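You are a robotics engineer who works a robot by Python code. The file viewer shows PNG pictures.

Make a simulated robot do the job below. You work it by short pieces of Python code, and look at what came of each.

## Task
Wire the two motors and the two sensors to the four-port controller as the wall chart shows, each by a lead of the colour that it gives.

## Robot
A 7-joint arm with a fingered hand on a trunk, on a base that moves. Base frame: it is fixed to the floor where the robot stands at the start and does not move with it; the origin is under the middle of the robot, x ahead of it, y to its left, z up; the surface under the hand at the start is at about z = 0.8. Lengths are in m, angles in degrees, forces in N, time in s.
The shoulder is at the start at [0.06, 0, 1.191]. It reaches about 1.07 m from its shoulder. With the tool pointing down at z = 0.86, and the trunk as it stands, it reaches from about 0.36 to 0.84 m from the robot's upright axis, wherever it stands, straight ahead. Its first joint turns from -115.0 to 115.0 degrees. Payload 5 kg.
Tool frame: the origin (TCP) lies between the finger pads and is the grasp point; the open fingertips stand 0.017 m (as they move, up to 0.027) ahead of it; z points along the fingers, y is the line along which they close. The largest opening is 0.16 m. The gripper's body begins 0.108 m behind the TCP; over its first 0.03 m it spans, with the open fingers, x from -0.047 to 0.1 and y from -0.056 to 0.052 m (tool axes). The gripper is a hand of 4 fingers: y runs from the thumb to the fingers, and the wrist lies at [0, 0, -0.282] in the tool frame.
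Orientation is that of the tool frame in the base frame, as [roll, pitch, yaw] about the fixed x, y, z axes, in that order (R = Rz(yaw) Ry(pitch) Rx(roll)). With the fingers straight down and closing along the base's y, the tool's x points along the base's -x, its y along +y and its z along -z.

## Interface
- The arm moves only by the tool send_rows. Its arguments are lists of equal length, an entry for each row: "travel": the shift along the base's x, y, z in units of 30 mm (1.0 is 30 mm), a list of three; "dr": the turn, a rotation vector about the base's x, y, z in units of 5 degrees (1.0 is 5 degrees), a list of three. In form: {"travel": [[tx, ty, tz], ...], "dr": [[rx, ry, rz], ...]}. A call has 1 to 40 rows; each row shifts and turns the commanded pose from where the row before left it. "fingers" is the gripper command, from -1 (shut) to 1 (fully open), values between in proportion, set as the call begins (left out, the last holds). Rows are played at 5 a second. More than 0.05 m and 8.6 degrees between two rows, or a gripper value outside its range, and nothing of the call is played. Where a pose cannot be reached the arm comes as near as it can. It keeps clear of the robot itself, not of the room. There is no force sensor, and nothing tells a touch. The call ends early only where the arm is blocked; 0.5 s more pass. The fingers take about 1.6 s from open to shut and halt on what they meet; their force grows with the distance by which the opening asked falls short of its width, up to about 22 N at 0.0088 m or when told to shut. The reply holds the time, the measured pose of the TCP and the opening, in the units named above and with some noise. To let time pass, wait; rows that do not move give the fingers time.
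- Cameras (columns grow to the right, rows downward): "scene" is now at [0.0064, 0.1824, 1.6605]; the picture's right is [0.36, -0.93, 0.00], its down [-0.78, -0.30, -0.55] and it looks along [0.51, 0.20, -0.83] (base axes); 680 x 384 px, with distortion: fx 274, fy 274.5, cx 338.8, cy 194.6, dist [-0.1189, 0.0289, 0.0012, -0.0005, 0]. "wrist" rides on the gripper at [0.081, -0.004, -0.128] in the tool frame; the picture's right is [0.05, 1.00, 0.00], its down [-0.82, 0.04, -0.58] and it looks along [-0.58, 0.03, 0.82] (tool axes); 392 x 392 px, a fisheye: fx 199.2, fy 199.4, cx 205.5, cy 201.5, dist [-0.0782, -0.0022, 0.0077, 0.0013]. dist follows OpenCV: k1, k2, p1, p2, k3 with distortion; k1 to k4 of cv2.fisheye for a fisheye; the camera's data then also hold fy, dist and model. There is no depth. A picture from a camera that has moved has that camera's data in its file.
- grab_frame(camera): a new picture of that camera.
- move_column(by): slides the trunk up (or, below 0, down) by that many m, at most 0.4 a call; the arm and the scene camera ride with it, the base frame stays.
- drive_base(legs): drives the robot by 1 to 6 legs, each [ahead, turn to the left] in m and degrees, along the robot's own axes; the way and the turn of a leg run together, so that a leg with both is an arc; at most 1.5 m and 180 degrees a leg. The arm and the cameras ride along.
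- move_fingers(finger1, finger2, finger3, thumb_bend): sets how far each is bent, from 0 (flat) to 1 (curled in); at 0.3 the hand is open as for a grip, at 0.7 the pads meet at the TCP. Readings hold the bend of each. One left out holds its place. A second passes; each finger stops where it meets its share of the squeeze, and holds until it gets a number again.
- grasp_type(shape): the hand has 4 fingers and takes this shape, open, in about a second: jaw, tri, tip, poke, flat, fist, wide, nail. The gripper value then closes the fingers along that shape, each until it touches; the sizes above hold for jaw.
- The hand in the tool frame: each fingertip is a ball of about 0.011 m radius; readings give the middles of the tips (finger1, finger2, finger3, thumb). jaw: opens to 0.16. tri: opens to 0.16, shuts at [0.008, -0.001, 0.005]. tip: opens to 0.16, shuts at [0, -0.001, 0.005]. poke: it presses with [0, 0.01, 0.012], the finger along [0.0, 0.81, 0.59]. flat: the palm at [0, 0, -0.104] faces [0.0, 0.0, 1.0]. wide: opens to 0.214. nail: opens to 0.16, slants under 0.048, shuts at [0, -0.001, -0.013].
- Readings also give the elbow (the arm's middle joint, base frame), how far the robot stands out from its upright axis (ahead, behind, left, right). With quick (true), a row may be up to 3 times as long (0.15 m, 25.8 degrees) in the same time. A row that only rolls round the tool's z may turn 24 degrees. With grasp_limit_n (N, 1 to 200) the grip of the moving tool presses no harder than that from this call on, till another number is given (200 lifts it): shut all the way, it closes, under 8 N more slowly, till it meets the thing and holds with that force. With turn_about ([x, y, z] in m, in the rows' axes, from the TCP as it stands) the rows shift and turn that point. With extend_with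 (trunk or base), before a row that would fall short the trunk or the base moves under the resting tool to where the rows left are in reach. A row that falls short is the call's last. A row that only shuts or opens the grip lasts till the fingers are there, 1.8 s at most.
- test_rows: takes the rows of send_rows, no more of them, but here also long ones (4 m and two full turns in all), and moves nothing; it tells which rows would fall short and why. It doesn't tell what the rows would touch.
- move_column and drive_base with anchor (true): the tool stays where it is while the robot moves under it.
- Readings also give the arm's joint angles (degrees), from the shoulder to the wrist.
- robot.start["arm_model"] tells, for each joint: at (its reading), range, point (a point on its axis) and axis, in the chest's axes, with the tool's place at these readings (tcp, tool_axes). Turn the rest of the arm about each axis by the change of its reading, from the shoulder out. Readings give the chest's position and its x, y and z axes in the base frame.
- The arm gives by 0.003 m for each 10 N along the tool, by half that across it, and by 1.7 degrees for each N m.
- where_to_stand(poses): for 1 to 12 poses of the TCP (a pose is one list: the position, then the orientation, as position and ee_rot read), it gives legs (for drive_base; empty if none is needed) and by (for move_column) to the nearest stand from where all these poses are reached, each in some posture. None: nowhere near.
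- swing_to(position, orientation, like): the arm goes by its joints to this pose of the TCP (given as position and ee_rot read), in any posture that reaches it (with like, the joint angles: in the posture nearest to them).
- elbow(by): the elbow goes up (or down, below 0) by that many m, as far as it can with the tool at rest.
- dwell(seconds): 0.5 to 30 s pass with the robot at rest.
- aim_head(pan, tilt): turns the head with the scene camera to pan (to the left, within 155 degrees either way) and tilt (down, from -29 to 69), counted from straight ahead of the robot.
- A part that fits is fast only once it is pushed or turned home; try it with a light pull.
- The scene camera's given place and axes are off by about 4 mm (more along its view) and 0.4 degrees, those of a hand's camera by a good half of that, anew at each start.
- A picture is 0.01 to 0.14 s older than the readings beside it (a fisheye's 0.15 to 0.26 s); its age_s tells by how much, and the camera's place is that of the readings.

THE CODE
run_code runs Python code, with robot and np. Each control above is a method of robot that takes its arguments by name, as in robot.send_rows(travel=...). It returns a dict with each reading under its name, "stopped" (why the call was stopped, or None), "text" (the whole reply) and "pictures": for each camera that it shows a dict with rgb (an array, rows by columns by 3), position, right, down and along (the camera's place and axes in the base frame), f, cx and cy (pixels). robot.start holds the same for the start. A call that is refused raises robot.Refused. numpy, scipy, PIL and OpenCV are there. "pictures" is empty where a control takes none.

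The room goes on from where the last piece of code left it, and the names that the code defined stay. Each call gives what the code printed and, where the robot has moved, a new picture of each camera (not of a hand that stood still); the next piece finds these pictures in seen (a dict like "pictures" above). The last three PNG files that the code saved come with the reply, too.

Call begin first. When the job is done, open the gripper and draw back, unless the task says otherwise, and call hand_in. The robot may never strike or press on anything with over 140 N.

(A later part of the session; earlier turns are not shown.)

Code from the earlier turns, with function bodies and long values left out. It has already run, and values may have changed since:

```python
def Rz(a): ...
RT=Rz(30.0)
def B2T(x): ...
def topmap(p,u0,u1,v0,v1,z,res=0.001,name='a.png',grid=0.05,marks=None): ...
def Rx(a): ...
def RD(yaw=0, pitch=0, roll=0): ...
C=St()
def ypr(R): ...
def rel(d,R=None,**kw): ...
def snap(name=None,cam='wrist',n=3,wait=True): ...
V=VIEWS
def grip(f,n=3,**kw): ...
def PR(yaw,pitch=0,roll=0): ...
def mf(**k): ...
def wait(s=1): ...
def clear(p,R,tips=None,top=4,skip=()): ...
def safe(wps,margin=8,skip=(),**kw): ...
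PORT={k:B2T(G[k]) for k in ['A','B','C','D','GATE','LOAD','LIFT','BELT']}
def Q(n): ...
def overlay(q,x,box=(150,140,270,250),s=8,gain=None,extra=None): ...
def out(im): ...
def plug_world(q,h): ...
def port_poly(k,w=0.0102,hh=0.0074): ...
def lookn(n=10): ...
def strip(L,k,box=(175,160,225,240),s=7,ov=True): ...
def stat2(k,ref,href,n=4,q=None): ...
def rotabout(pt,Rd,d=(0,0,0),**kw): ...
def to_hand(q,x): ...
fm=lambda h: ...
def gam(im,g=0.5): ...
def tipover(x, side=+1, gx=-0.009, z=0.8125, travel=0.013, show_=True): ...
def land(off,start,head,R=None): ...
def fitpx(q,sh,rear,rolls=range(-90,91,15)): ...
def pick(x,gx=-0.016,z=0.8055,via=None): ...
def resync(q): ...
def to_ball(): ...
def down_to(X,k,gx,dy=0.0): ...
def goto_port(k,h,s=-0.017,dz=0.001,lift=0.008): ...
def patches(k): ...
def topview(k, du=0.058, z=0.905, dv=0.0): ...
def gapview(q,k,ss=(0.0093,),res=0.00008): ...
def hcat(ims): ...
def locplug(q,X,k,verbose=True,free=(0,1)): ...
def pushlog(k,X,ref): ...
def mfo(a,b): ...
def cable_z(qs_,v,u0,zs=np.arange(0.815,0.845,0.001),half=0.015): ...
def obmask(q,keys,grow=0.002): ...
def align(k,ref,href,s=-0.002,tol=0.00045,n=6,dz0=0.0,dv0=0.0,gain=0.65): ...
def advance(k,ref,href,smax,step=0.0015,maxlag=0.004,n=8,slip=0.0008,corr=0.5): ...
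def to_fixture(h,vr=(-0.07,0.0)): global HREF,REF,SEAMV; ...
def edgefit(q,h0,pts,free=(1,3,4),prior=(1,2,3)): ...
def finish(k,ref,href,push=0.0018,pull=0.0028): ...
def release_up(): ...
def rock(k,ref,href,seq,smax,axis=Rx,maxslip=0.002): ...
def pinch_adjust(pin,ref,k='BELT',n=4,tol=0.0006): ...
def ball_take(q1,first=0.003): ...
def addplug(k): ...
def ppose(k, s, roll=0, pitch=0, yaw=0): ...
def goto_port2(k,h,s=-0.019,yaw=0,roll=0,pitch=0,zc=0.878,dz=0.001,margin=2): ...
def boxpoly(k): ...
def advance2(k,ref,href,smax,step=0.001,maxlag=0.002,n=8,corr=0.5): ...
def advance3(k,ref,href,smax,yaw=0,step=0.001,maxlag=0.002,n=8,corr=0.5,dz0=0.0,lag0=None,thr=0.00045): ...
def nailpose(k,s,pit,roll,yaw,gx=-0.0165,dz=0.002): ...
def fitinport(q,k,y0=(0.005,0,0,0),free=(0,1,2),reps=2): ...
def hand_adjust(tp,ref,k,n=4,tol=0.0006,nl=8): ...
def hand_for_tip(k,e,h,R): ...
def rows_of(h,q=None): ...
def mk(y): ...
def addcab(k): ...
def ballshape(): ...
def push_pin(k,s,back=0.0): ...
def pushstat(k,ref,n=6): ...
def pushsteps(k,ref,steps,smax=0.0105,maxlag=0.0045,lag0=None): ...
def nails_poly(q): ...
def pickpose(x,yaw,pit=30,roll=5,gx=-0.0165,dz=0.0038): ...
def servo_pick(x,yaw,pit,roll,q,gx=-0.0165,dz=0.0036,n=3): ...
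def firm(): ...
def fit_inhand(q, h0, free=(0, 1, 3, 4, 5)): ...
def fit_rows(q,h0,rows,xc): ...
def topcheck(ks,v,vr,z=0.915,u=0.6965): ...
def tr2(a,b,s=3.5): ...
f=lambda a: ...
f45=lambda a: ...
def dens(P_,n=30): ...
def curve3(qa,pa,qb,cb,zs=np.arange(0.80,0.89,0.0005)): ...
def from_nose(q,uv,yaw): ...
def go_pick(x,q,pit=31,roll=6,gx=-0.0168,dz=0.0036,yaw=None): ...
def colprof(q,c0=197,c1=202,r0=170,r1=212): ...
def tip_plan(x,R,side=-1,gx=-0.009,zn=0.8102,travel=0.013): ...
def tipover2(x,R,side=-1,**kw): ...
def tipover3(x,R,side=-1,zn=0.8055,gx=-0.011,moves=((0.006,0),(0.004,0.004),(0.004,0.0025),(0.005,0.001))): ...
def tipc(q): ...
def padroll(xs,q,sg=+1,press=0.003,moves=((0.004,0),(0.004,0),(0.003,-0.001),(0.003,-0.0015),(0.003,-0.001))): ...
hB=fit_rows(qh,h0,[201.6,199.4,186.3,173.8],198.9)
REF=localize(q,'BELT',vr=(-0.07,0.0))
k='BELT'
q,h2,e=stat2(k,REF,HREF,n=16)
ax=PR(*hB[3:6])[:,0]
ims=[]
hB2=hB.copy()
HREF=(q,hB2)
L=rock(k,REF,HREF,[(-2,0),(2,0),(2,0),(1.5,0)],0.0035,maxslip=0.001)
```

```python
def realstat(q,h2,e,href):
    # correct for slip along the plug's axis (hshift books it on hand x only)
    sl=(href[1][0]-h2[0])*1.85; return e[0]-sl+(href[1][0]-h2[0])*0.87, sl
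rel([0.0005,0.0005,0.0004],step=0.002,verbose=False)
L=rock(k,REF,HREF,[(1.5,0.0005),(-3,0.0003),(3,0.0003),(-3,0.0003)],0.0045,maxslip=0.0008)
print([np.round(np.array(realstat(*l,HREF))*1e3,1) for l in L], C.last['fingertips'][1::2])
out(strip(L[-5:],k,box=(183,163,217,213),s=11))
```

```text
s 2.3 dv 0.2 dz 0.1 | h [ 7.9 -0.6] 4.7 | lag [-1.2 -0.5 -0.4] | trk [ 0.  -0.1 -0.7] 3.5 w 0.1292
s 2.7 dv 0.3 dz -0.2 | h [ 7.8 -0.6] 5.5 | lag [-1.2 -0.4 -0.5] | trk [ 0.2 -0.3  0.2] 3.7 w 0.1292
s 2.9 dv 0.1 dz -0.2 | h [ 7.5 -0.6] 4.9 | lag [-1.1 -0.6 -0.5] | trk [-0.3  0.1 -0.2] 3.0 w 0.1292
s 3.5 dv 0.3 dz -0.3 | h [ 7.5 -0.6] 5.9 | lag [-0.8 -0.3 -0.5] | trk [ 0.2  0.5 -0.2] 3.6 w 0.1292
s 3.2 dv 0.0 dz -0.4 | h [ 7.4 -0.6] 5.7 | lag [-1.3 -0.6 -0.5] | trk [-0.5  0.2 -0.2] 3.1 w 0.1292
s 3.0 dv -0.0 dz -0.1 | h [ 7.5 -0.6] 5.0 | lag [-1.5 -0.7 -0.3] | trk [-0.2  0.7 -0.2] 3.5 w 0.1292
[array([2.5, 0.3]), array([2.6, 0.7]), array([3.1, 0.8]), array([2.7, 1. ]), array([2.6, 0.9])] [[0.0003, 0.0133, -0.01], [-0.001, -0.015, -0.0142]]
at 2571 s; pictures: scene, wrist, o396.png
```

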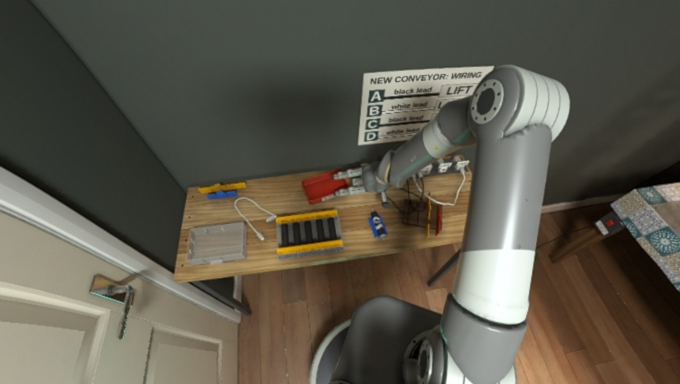

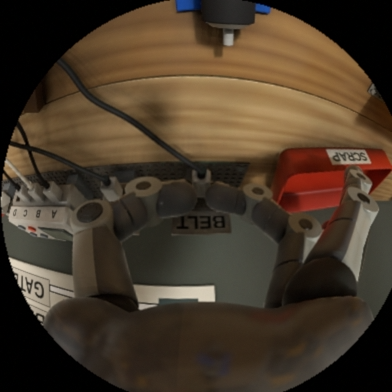

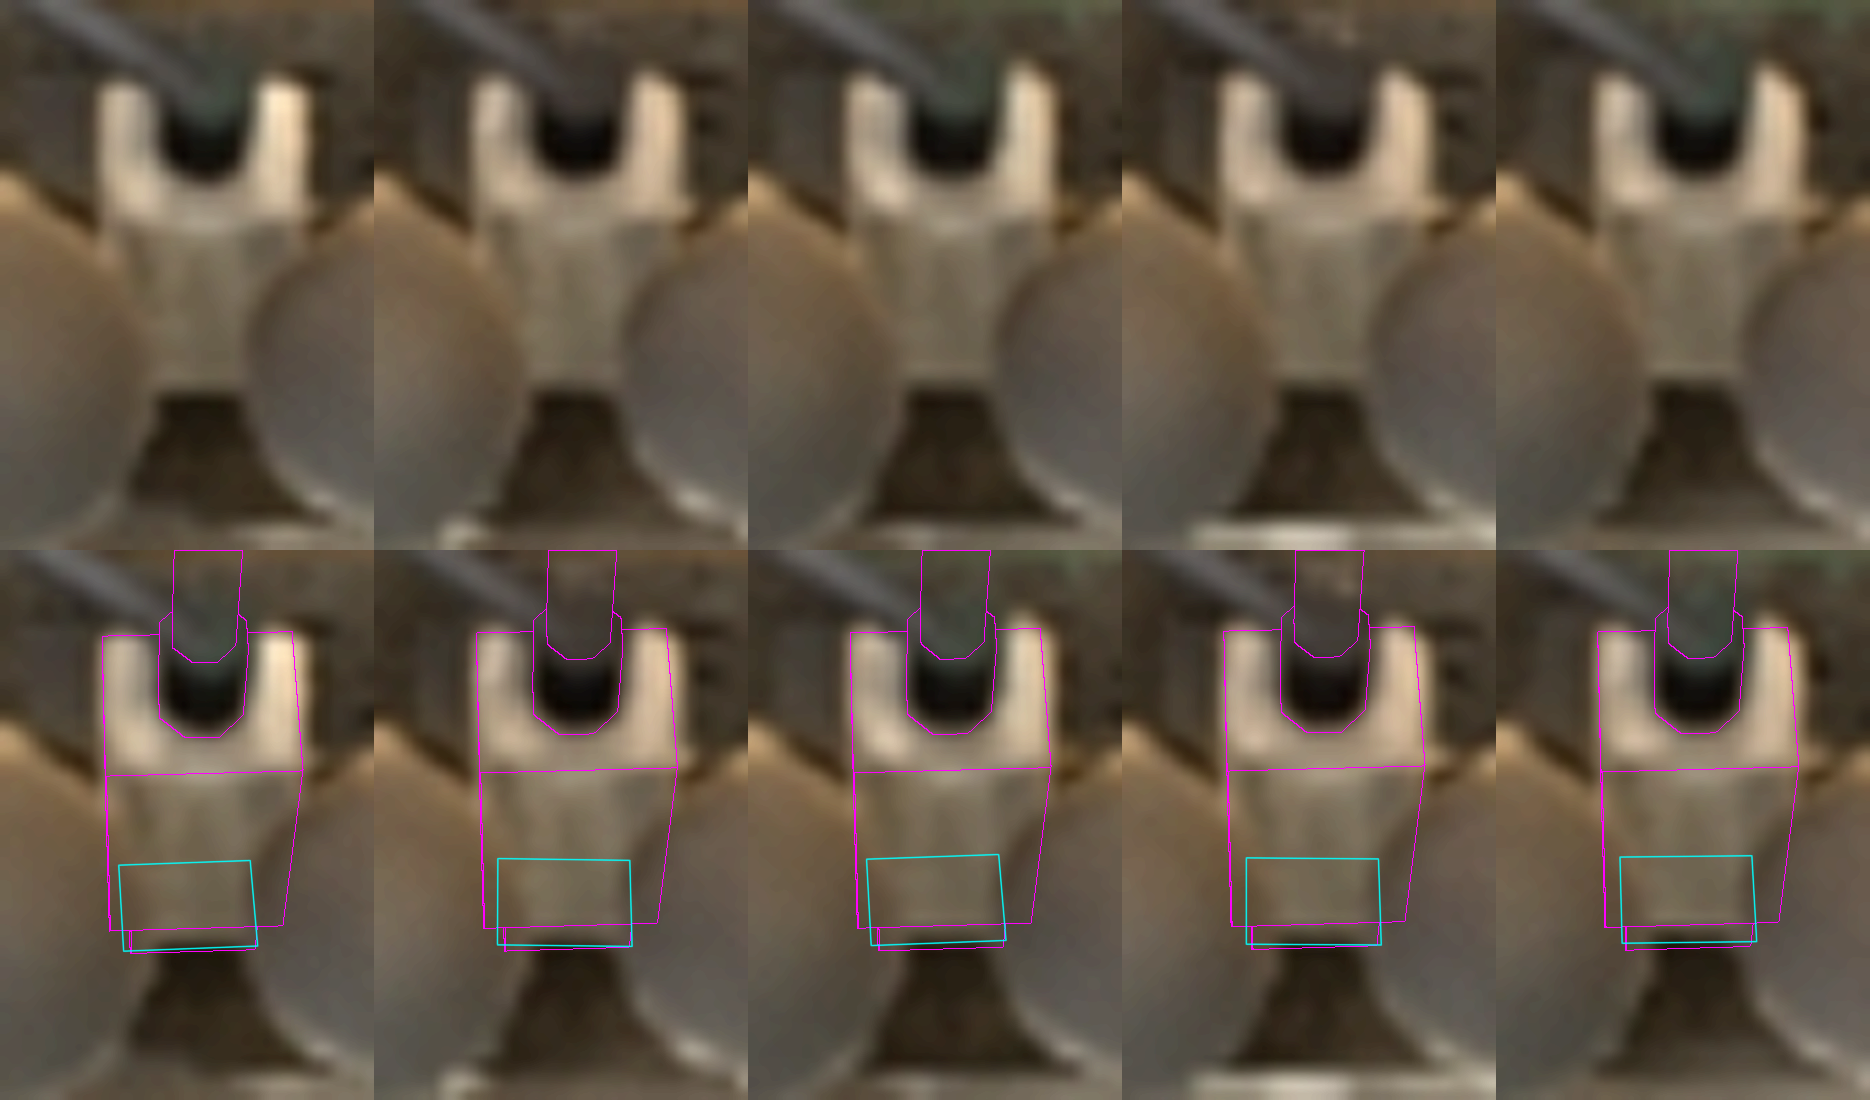

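```python
pt=PORT[k]+(B2T(C.p)-L[-1][0]['hand'][0])*[0,1,1]
rotabout(pt,Rx(1.5),d=(-0.0005,0,0),dstep=2,step=0.002)
q=lookn(3); tt=np.array(C.last['fingertips']); tt[0]=[0.03,0.115,-0.006]; tt[2]=[-0.03,0.113,-0.005]; print(clear(q['hand'][0],q['hand'][1],tips=tt))
r=robot.send_rows(travel=[[0,0,0]],dr=[[0,0,0]],fingers=-1.0,grasp_limit_n=200) if clear(q['hand'][0],q['hand'][1],tips=tt)[0][0]>4 else None
if r: print(r['bend'],r['fingertips'],r['grip_width'],r['clock']); mf(finger1=0.0,finger3=0.0); wait(1)
L=[stat2(k,REF,HREF)]
out(strip(L,k,box=(183,163,217,213),s=11))
```

```text
[(4.5, 'f1', 'trayN'), (9.8, 'thtip', 'BELT'), (10.4, 'thtip', 'BELTlab'), (11.0, 'th', 'BELTlab')]
[0.06, 0.73, 0.07, 0.6] [[0.0301, 0.1189, -0.0097], [0.0002, 0.0132, -0.0109], [-0.0302, 0.1174, -0.0085], [-0.001, -0.015, -0.0142]] 0.0033 2572.2
{'finger1': 0.0, 'finger3': 0.0} w 0.1297 bend [0.0, 0.73, 0.0, 0.6] tips [[0.0296, 0.1266, -0.0166], [0.0002, 0.0132, -0.0109], [-0.0298, 0.1252, -0.0155], [-0.001, -0.015, -0.0142]] 
w 0.1297 bend [0.0, 0.73, 0.0, 0.6] tips [[0.0296, 0.1266, -0.0166], [0.0002, 0.0132, -0.0109], [-0.0298, 0.1252, -0.0155], [-0.001, -0.015, -0.0142]]
s 3.6 dv 0.2 dz 0.1 | h [ 7.3 -0.6] 5.5 | lag [-0.2 -0.5 -0.1] | trk [-0.8  0.5  0.5] 3.9 w 0.1297
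at 2575 s; pictures: scene, wrist, o397.png
```

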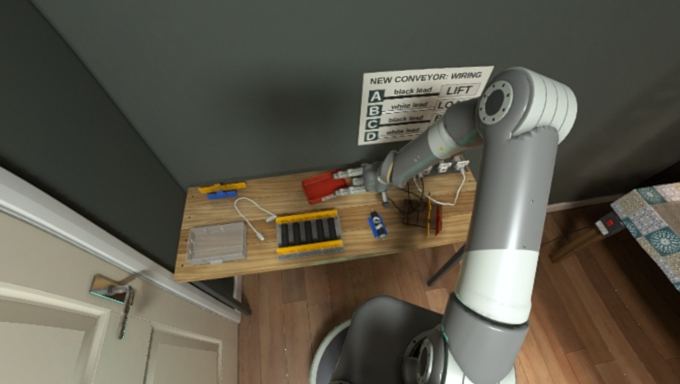

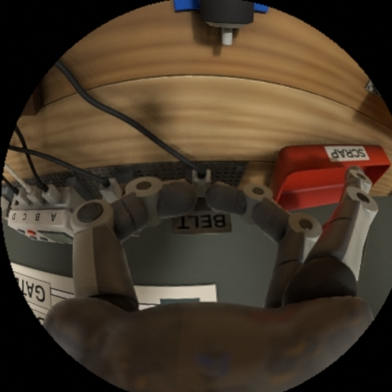

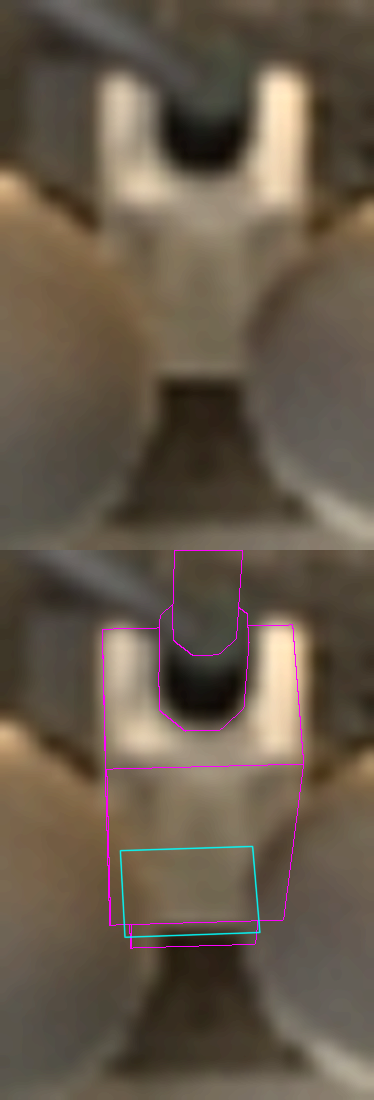

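```python
L=[]
for i in range(10):
    rel([0.0007,0,0],step=0.002,verbose=False); L.append(stat2(k,REF,HREF)); rs=realstat(*L[-1],HREF); print('   real s %.1f slip %.1f'%(rs[0]*1e3,rs[1]*1e3))
    if rs[1]>0.0028 or rs[0]>0.0095 or (L[-1][0]['hand'][0]-B2T(C.p))[0]<-0.004: break
print(C.last['fingertips'][1::2])
out(strip(L[-9:],k,box=(183,163,217,213),s=6))
```

```text
s 3.8 dv 0.2 dz 0.1 | h [ 7.3 -0.5] 6.4 | lag [-0.7 -0.6 -0.1] | trk [-0.6  0.4  0.5] 3.8 w 0.1296
   real s 3.2 slip 1.2
s 4.0 dv 0.3 dz 0.1 | h [ 7.3 -0.5] 6.1 | lag [-1.3 -0.6 -0.1] | trk [-0.6  0.5  0.4] 3.8 w 0.1296
   real s 3.3 slip 1.2
s 3.8 dv 0.2 dz 0.1 | h [ 7.2 -0.5] 6.0 | lag [-2.2 -0.6 -0.1] | trk [-0.7  0.4  0.4] 3.8 w 0.1296
   real s 3.1 slip 1.3
s 3.8 dv 0.3 dz -0.1 | h [ 7.3 -0.5] 6.2 | lag [-2.9 -0.6 -0.3] | trk [-0.9  0.4  0.5] 4.0 w 0.1296
   real s 3.1 slip 1.2
s 4.1 dv 0.4 dz 0.1 | h [ 7.3 -0.5] 6.4 | lag [-3.3 -0.4 -0.1] | trk [-0.7  0.4  0.5] 3.7 w 0.1296
   real s 3.5 slip 1.2
s 4.7 dv 0.4 dz 0.1 | h [ 5.9 -0.6] 8.2 | lag [-2.2 -0.4  0.6] | trk [-0.6 -0.1  0.1] 4.1 w 0.1296
   real s 2.7 slip 3.8
[[0.0002, 0.0132, -0.0109], [-0.001, -0.015, -0.0142]]
at 2580 s; pictures: scene, wrist, o398.png
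```

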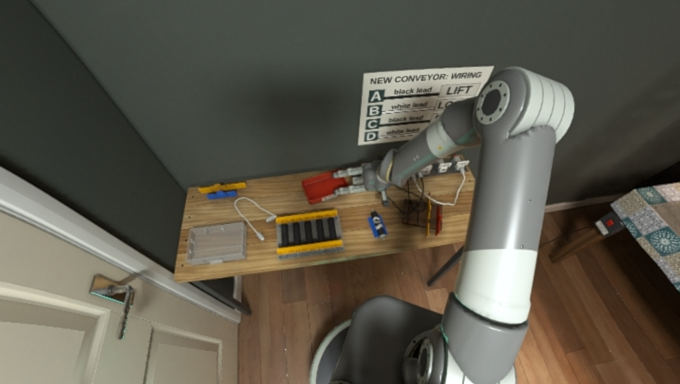

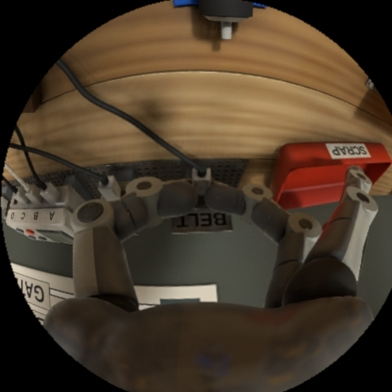

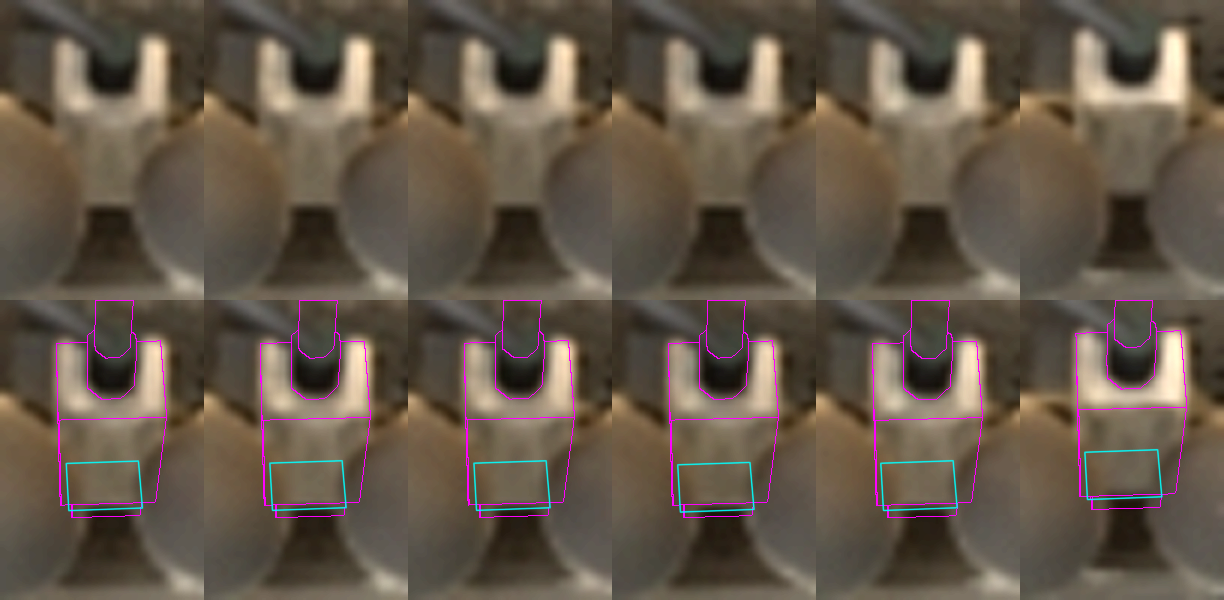

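```python
q,h2,e=L[-1]
hB3=hB2.copy(); hB3[:3]-=0.0032*ax; hB3[1]=-0.0006; hB3[:3]-=0.0006*PR(*hB[3:6])[:,2]; HREF=(q,hB3)
print(rows_of(hB3,q).round(1).tolist(),colprof(q,c0=192,c1=195,r0=163,r1=186))
def wig(seq,smax=0.0065,maxslip=0.002):
    L=[]
    for ax_,a,du in seq:
        q=Q(list(V)[-1]); pt=PORT[k]+(B2T(C.p)-q['hand'][0])*[0,0,0]
        if ax_ in 'xz': rotabout(PORT[k]+[0.001,0.0003,0],(Rx if ax_=='x' else Rz)(a),d=(du,0,0),dstep=2,step=0.002)
        else: rel([du,a*1e-3*(ax_=='v'),a*1e-3*(ax_=='h')],step=0.002,verbose=False)
        L.append(stat2(k,REF,HREF)); rs=realstat(*L[-1],HREF); print('   %s%+.1f real s %.1f slip %.1f'%(ax_,a,rs[0]*1e3,rs[1]*1e3))
        if rs[0]>smax or rs[1]>maxslip: break
    return L
L=wig([('x',-2,0),('z',-2,0.0003),('z',4,0.0003),('z',-4,0.0003),('z',2,0.0003),('h',-1,0),('h',2,0.0003),('h',-1,0)])
print(ypr(RT.T@C.R),C.last['fingertips'][1::2],clear(L[-1][0]['hand'][0],L[-1][0]['hand'][1]))
out(strip(L[-9:],k,box=(183,160,217,210),s=6))
```

```text
[[200.0, 196.7], [200.3, 194.5], [201.1, 179.8], [200.4, 167.1], [200.7, 173.3]] 163:39 164:39 165:35 166:29 167:33 168:51 169:66 170:69 171:67 172:64 173:64 174:66 175:68 176:68 177:69 178:68 179:64 180:53 181:44 182:40 183:40 184:42 185:42
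s 3.9 dv 0.2 dz 0.1 | h [ 4.7 -0.6] 3.5 | lag [-1.4 -0.4  0.4] | trk [-0.4  0.8  1.1] 4.0 w 0.1289
   x-2.0 real s 3.8 slip 0.3
s 3.8 dv 0.1 dz 0.2 | h [ 4.8 -0.7] 3.3 | lag [-1.9 -0.3  0.5] | trk [ 0.3 -0.1 -0.6] 4.1 w 0.1289
   z-2.0 real s 3.7 slip 0.2
s 3.7 dv 0.2 dz 0.2 | h [ 4.7 -0.6] 5.0 | lag [-2.3 -0.6  0.4] | trk [-0.3 -1.   0.5] 3.8 w 0.1289
   z+4.0 real s 3.5 slip 0.3
s 4.1 dv 0.1 dz 0.1 | h [ 4.7 -0.6] 4.3 | lag [-2.2 -0.3  0.4] | trk [-0.8 -0.3  0.5] 4.2 w 0.1289
   z-4.0 real s 3.9 slip 0.3
s 4.1 dv 0.1 dz 0.2 | h [ 4.7 -0.6] 3.1 | lag [-2.4 -0.5  0.5] | trk [-0.8 -0.8  0. ] 4.4 w 0.1289
   z+2.0 real s 4.0 slip 0.3
s 4.4 dv 0.2 dz -0.1 | h [ 4.7 -0.6] 3.3 | lag [-2.1 -0.5  1.2] | trk [-0.6 -0.8 -0. ] 4.1 w 0.1289
   h-1.0 real s 4.2 slip 0.3
s 4.7 dv 0.1 dz 0.4 | h [ 4.8 -0.6] 3.9 | lag [-2.2 -0.5 -0.3] | trk [-0.4 -0.9 -0.1] 4.3 w 0.1289
   h+2.0 real s 4.6 slip 0.2
s 4.5 dv 0.0 dz 0.3 | h [ 4.8 -0.6] 3.7 | lag [-2.4 -0.5  0.6] | trk [-0.5 -1.  -0.1] 4.4 w 0.1289
   h-1.0 real s 4.4 slip 0.2
[ 0.9994 29.1669  3.5001] [[0.0002, 0.0132, -0.0109], [-0.001, -0.015, -0.0142]] [(6.2, 'thtip', 'BELT'), (6.9, 'thtip', 'BELTlab'), (7.5, 'th', 'BELTlab'), (8.0, 'f2tip', 'BELT')]
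at 2588 s; pictures: scene, wrist, o399.png
```

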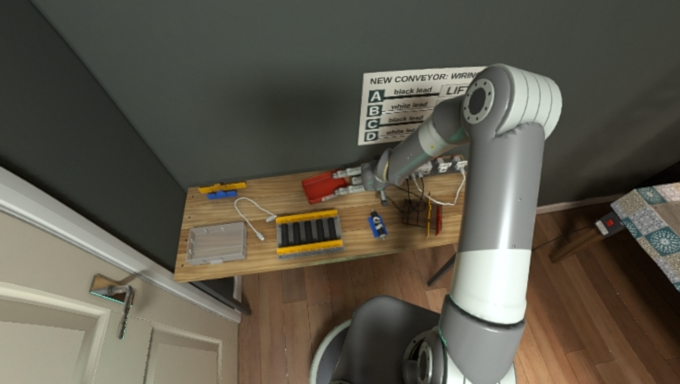

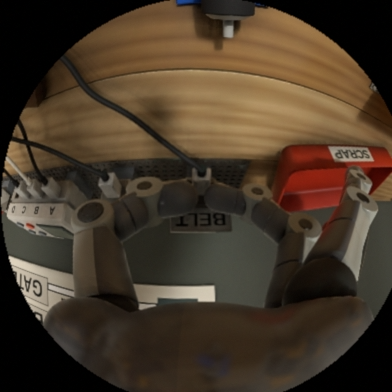

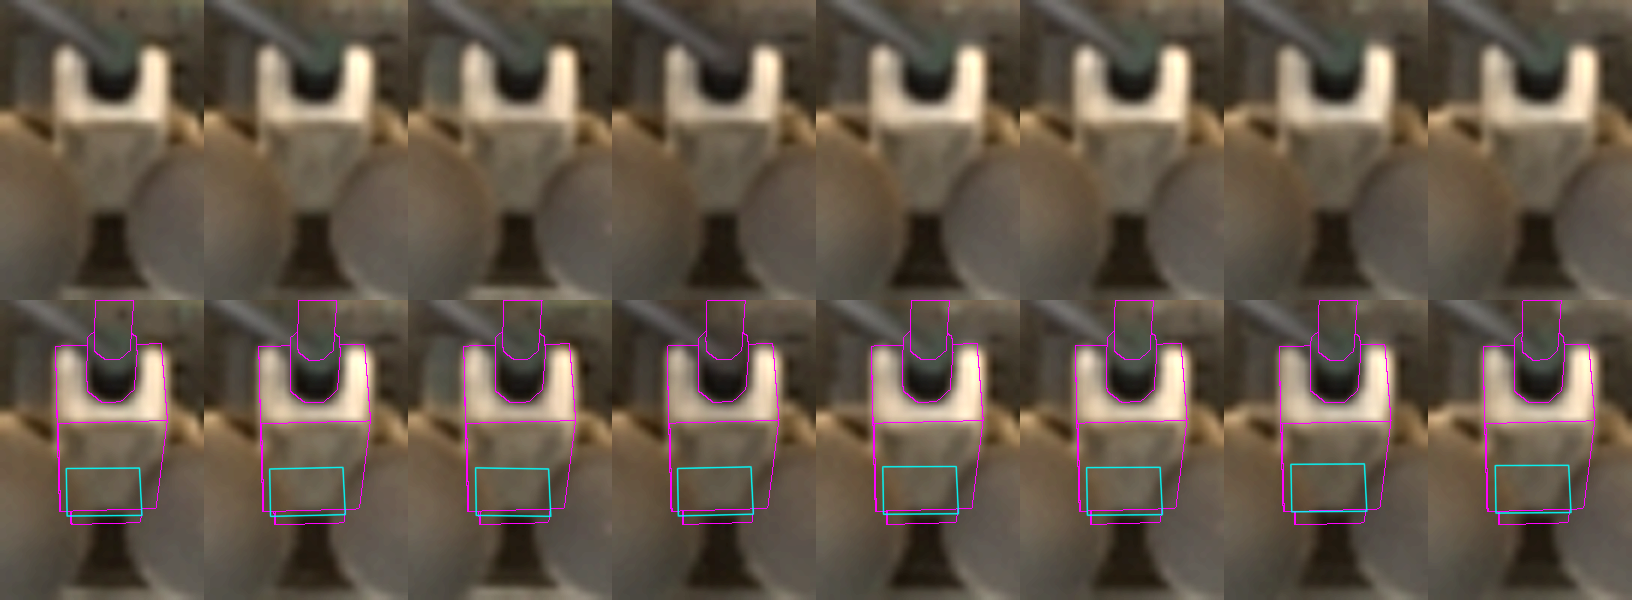

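```python
L=wig([('h',-1,0.0004),('h',2,0.0003),('h',-2,0.0003),('h',2,0.0003),('h',-1,0),('z',-2,0.0003),('z',4,0.0003),('z',-2,0.0003),('h',-1,0.0002),('h',2,0.0003),('h',-1,0)],smax=0.0085,maxslip=0.0015)
print(ypr(RT.T@C.R),C.last['fingertips'][1::2],clear(L[-1][0]['hand'][0],L[-1][0]['hand'][1]))
out(strip(L[-9:],k,box=(183,160,217,210),s=6))
```

```text
s 4.5 dv 0.0 dz -0.1 | h [ 4.7 -0.6] 3.5 | lag [-2.7 -0.6  1.2] | trk [-0.4 -0.9 -0.1] 4.1 w 0.1289
   h-1.0 real s 4.4 slip 0.3
s 4.8 dv -0.1 dz 0.4 | h [ 4.7 -0.6] 3.8 | lag [-2.7 -0.7 -0.3] | trk [-0.3 -0.3 -0.2] 4.2 w 0.1289
   h+2.0 real s 4.7 slip 0.2
s 4.3 dv 0.0 dz 0.1 | h [ 4.7 -0.6] 3.5 | lag [-3.4 -0.6  1.4] | trk [ 0.1 -0.2 -0.1] 4.1 w 0.1289
   h-2.0 real s 4.1 slip 0.4
s 4.7 dv -0.0 dz 0.2 | h [ 4.7 -0.6] 3.8 | lag [-3.4 -0.6 -0.5] | trk [ 0.2 -0.2 -0.1] 4.4 w 0.1289
   h+2.0 real s 4.5 slip 0.3
s 4.4 dv -0.0 dz 0.1 | h [ 4.6 -0.6] 3.5 | lag [-3.6 -0.6  0.4] | trk [ 0.1 -0.2 -0.1] 4.3 w 0.1289
   h-1.0 real s 4.2 slip 0.4
s 4.6 dv -0.1 dz 0.1 | h [ 4.7 -0.7] 4.7 | lag [-3.8 -0.4  0.3] | trk [-1.  -0.5 -0.2] 4.6 w 0.1289
   z-2.0 real s 4.5 slip 0.4
s 5.3 dv 0.3 dz -0.1 | h [ 4.6 -0.5] 5.2 | lag [-3.3 -0.6  0.1] | trk [-0.4 -0.3  0.7] 4.4 w 0.1289
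   z+4.0 real s 5.1 slip 0.4
s 5.8 dv 0.1 dz 0.1 | h [ 4.7 -0.6] 4.0 | lag [-3.2 -0.5  0.5] | trk [-0.4 -0.4  0.6] 4.2 w 0.1289
   z-2.0 real s 5.7 slip 0.3
s 5.3 dv 0.2 dz -0.3 | h [ 4.5 -0.5] 4.0 | lag [-3.8 -0.5  1.1] | trk [-0.6 -0.2  0.3] 4.3 w 0.1289
   h-1.0 real s 5.0 slip 0.6
s 6.1 dv 0.2 dz 0.0 | h [ 4.6 -0.6] 4.4 | lag [-3.4 -0.4 -0.6] | trk [-0.1  0.1  0.7] 4.2 w 0.1289
   h+2.0 real s 5.9 slip 0.4
s 6.4 dv 0.2 dz -0.2 | h [ 4.6 -0.6] 4.6 | lag [-3.  -0.4  0.2] | trk [-0.8  0.1 -0.1] 4.2 w 0.1289
   h-1.0 real s 6.2 slip 0.5
[ 0.9994 29.1669  3.5001] [[0.0002, 0.0132, -0.0109], [-0.001, -0.015, -0.0142]] [(4.2, 'thtip', 'BELT'), (4.9, 'thtip', 'BELTlab'), (5.5, 'th', 'BELTlab'), (5.9, 'f2tip', 'BELT')]
at 2599 s; pictures: scene, wrist, o400.png
```

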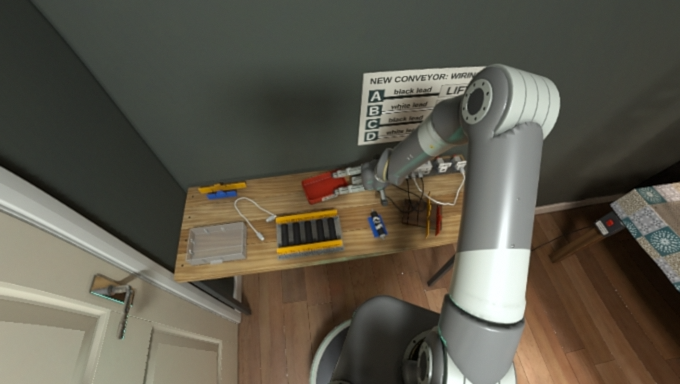

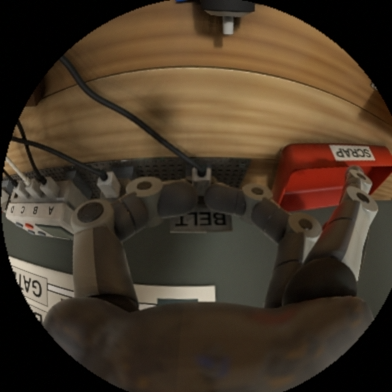

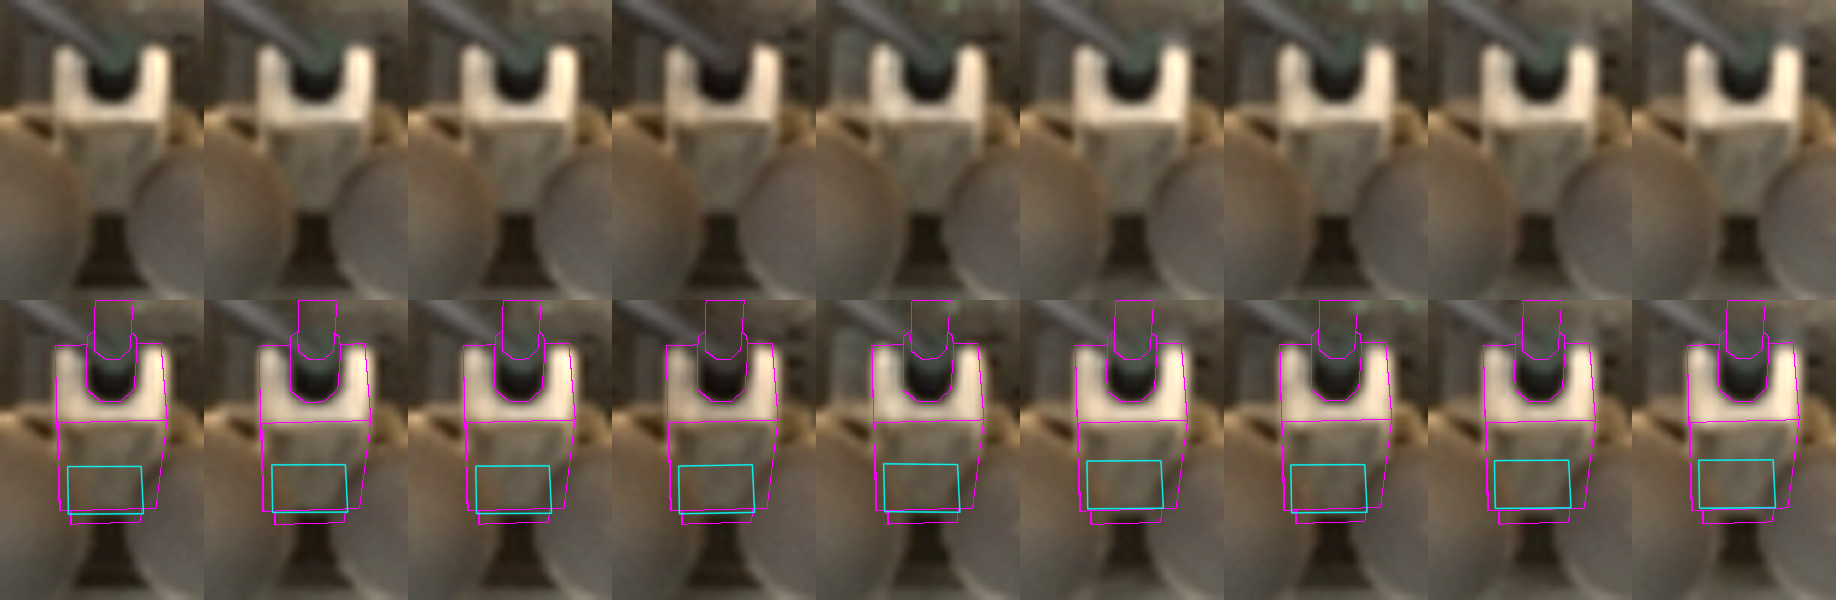

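```python
L=wig([('h',0,0.0007),('h',0.5,0.0007),('z',-2,0.0004),('z',4,0.0004),('z',-2,0.0005),('h',-1,0.0003),('h',1,0.0005),('h',-0.5,0.0004)],smax=0.0098,maxslip=0.002)
print(ypr(RT.T@C.R),C.last['fingertips'][1::2],clear(L[-1][0]['hand'][0],L[-1][0]['hand'][1]))
out(strip(L[-9:],k,box=(183,160,217,210),s=6))
```

```text
s 7.2 dv 0.1 dz -0.4 | h [ 4.6 -0.6] 5.0 | lag [-2.9 -0.5 -0. ] | trk [-0.6  0.  -0.7] 4.2 w 0.1289
   h+0.0 real s 7.0 slip 0.5
s 6.1 dv 0.1 dz 0.3 | h [ 4.6 -0.6] 5.0 | lag [-4.8 -0.5  0.1] | trk [-2.  -0.1 -0.2] 4.4 w 0.1289
   h+0.5 real s 5.8 slip 0.4
s 7.0 dv -0.0 dz 0.2 | h [ 4.7 -0.7] 5.6 | lag [-4.3 -0.2 -0. ] | trk [-1.4 -0.6  0.6] 4.9 w 0.129
   z-2.0 real s 6.8 slip 0.4
s 7.1 dv 0.4 dz 0.4 | h [ 4.6 -0.5] 5.9 | lag [-4.5 -0.6  0.2] | trk [-0.9 -0.3 -0.3] 4.9 w 0.1289
   z+4.0 real s 6.8 slip 0.5
s 8.1 dv 0.2 dz 0.3 | h [ 4.7 -0.6] 6.1 | lag [-4.  -0.4  0. ] | trk [-0.   0.4 -0.9] 5.0 w 0.1289
   z-2.0 real s 7.9 slip 0.4
s 7.7 dv 0.2 dz 0.3 | h [ 4.7 -0.6] 6.1 | lag [-4.8 -0.5  1. ] | trk [-0.5  0.4 -0.9] 5.1 w 0.1289
   h-1.0 real s 7.5 slip 0.3
s 7.7 dv 0.2 dz 0.2 | h [ 4.7 -0.6] 6.5 | lag [-5.3 -0.5 -0.1] | trk [-0.5  0.4 -0.9] 5.1 w 0.1289
   h+1.0 real s 7.5 slip 0.4
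s 7.9 dv 0.2 dz 0.1 | h [ 4.6 -0.6] 6.2 | lag [-5.4 -0.4  0.4] | trk [-0.3  0.4 -1. ] 5.1 w 0.1289
   h-0.5 real s 7.7 slip 0.4
[ 0.9994 29.1669  3.5001] [[0.0002, 0.0132, -0.0109], [-0.001, -0.015, -0.0142]] [(2.8, 'thtip', 'BELT'), (3.4, 'thtip', 'BELTlab'), (4.1, 'th', 'BELTlab'), (4.4, 'f2tip', 'BELT')]
at 2607 s; pictures: scene, wrist, o401.png
```

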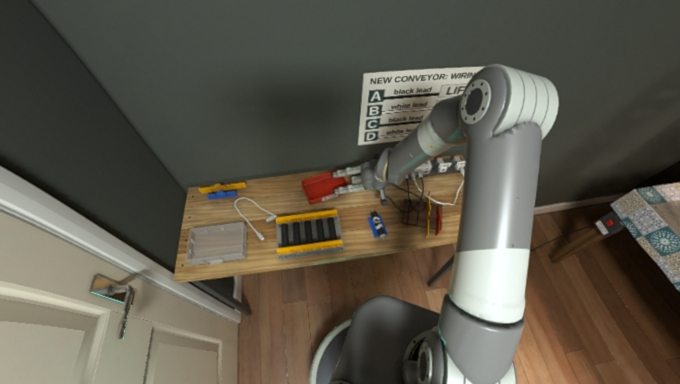

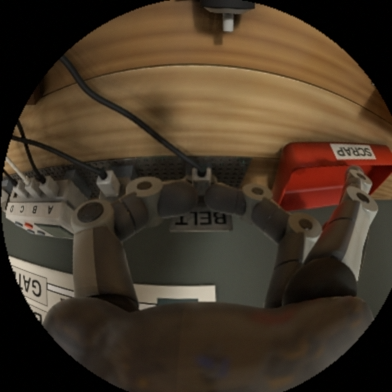

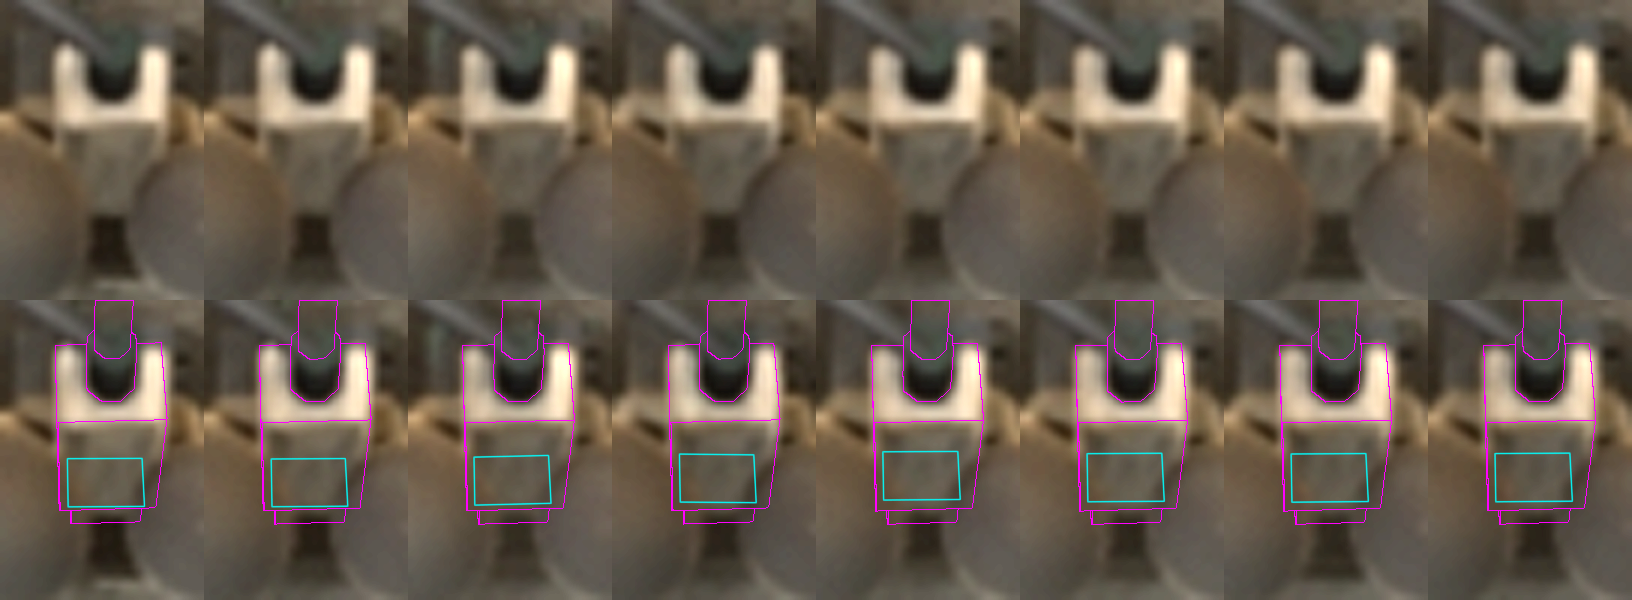

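```python
rel([-0.005,0,0],step=0.002,verbose=False); stat2(k,REF,HREF)
grip(-0.85,5)
safe([(B2T(C.p)+[-0.005,0,0.006],None,0.003),(B2T(C.p)+[-0.015,0,0.05],None,0.008)],margin=0.5)
grip(-0.79,3)
qt=topcheck(['LIFT','BELT'],-0.082,(-0.06,0.0))
```

```text
s 7.2 dv 0.1 dz 0.1 | h [ 4.6 -0.6] 5.9 | lag [-1.1 -0.4  0.4] | trk [-1.2  0.4 -0.1] 5.0 w 0.129
f -0.85 w 0.0116 bend [0.02, 0.72, 0.01, 0.58] tips [[0.0303, 0.1251, -0.0149], [0.0002, 0.0169, -0.0109], [-0.0301, 0.1252, -0.0148], [0.0002, -0.0184, -0.0137]] 
clear [(6.3, 'thtip', 'BELT'), (6.3, 'thtip', 'BELTlab')]
t 2612.3 uvz [ 0.6555 -0.0473  0.8887] ypr [ 1.3 29.6  3.6] cmd [ 0.6559 -0.0465  0.8896] w 0.0116 J [-11.9, 39.2, 16.0, 117.8, 26.7, -6.1, -122.6] stop None
f -0.79 w 0.0144 bend [0.02, 0.71, 0.01, 0.57] tips [[0.0303, 0.1251, -0.0149], [-0.0007, 0.0182, -0.0104], [-0.0301, 0.1252, -0.0148], [0.0004, -0.0214, -0.0134]] 
clear [(20.5, 'wrist', 'wall'), (25.5, 'body', 'wall')]
t 2615.4 uvz [ 0.6973 -0.0809  0.9138] ypr [0.1 0.1 0.4] cmd [ 0.6965 -0.082   0.915 ] w 0.0144 J [-37.0, 50.7, -18.2, 80.5, 2.2, 60.3, -122.8] stop None
LIFT 9.3 [ 0.6792 -0.1214  0.8361 -2.1535  0.      0.    ] 10.850401706135004
BELT 9.5 [ 0.6795 -0.0452  0.8361  1.4485  0.      0.    ] 10.034584146776192
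(0.588815185798308, 5.161639811081139e-05)
at 2616 s; pictures: scene, wrist, o402.png, o403.png
```

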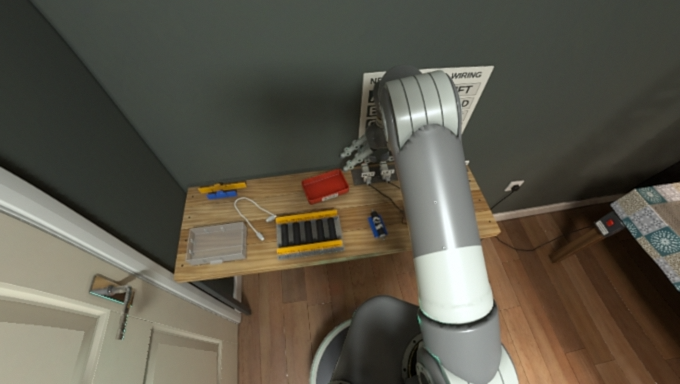

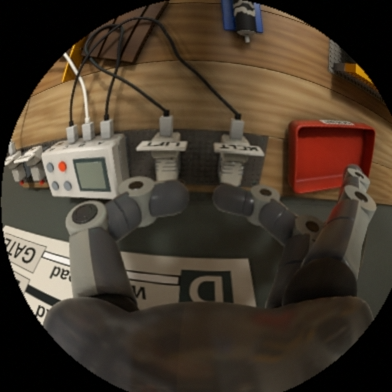

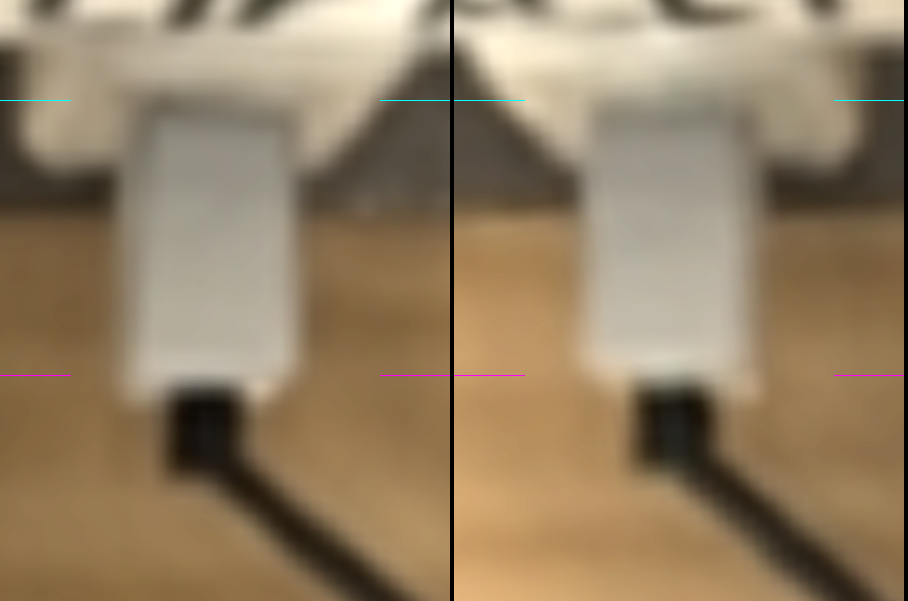

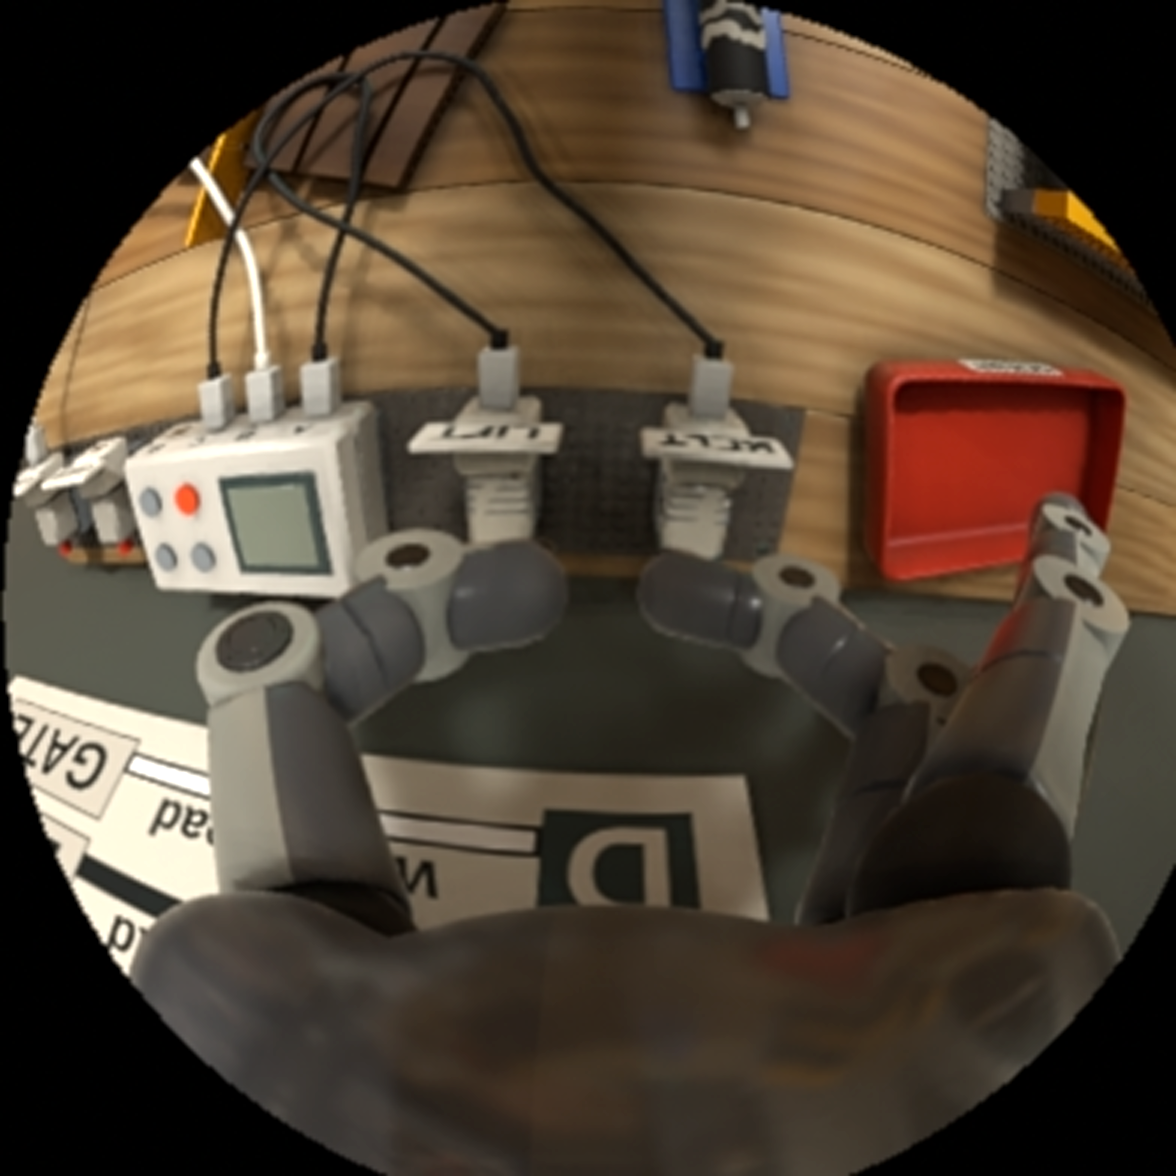

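```python
addplug('BELT'); addcab('BELT')
safe([([0.62,-0.06,0.99],RD(-5,5,0),0.015),([0.60,0.20,1.0],RD(-45,0,0),0.02),([0.60,0.37,0.98],RD(-90,0,0),0.02)],margin=10)
q=lookn(10); p=snap(cam='scene',wait=False,n=8)
topmap(q,0.42,0.78,0.18,0.62,0.805,0.0005,'a.png')
a=topmap(robot.start['pictures']['scene'],0.38,0.78,-0.5,0.05,0.83,0.0007,None); b=topmap(p,0.38,0.78,-0.5,0.05,0.83,0.0007,None)
out(hcat([a,b]))
```

```text
clear [(29.7, 'wrist', 'wall'), (33.2, 'f3', 'wall')]
t 2622.6 uvz [0.5994 0.3712 0.9817] ypr [-89.9  -0.    0.5] cmd [0.6  0.37 0.98] w 0.0145 J [-88.9, 55.5, -41.0, 70.6, 13.7, 78.2, -5.7] stop None
at 2623 s; pictures: scene, wrist, a.png, o404.png
```

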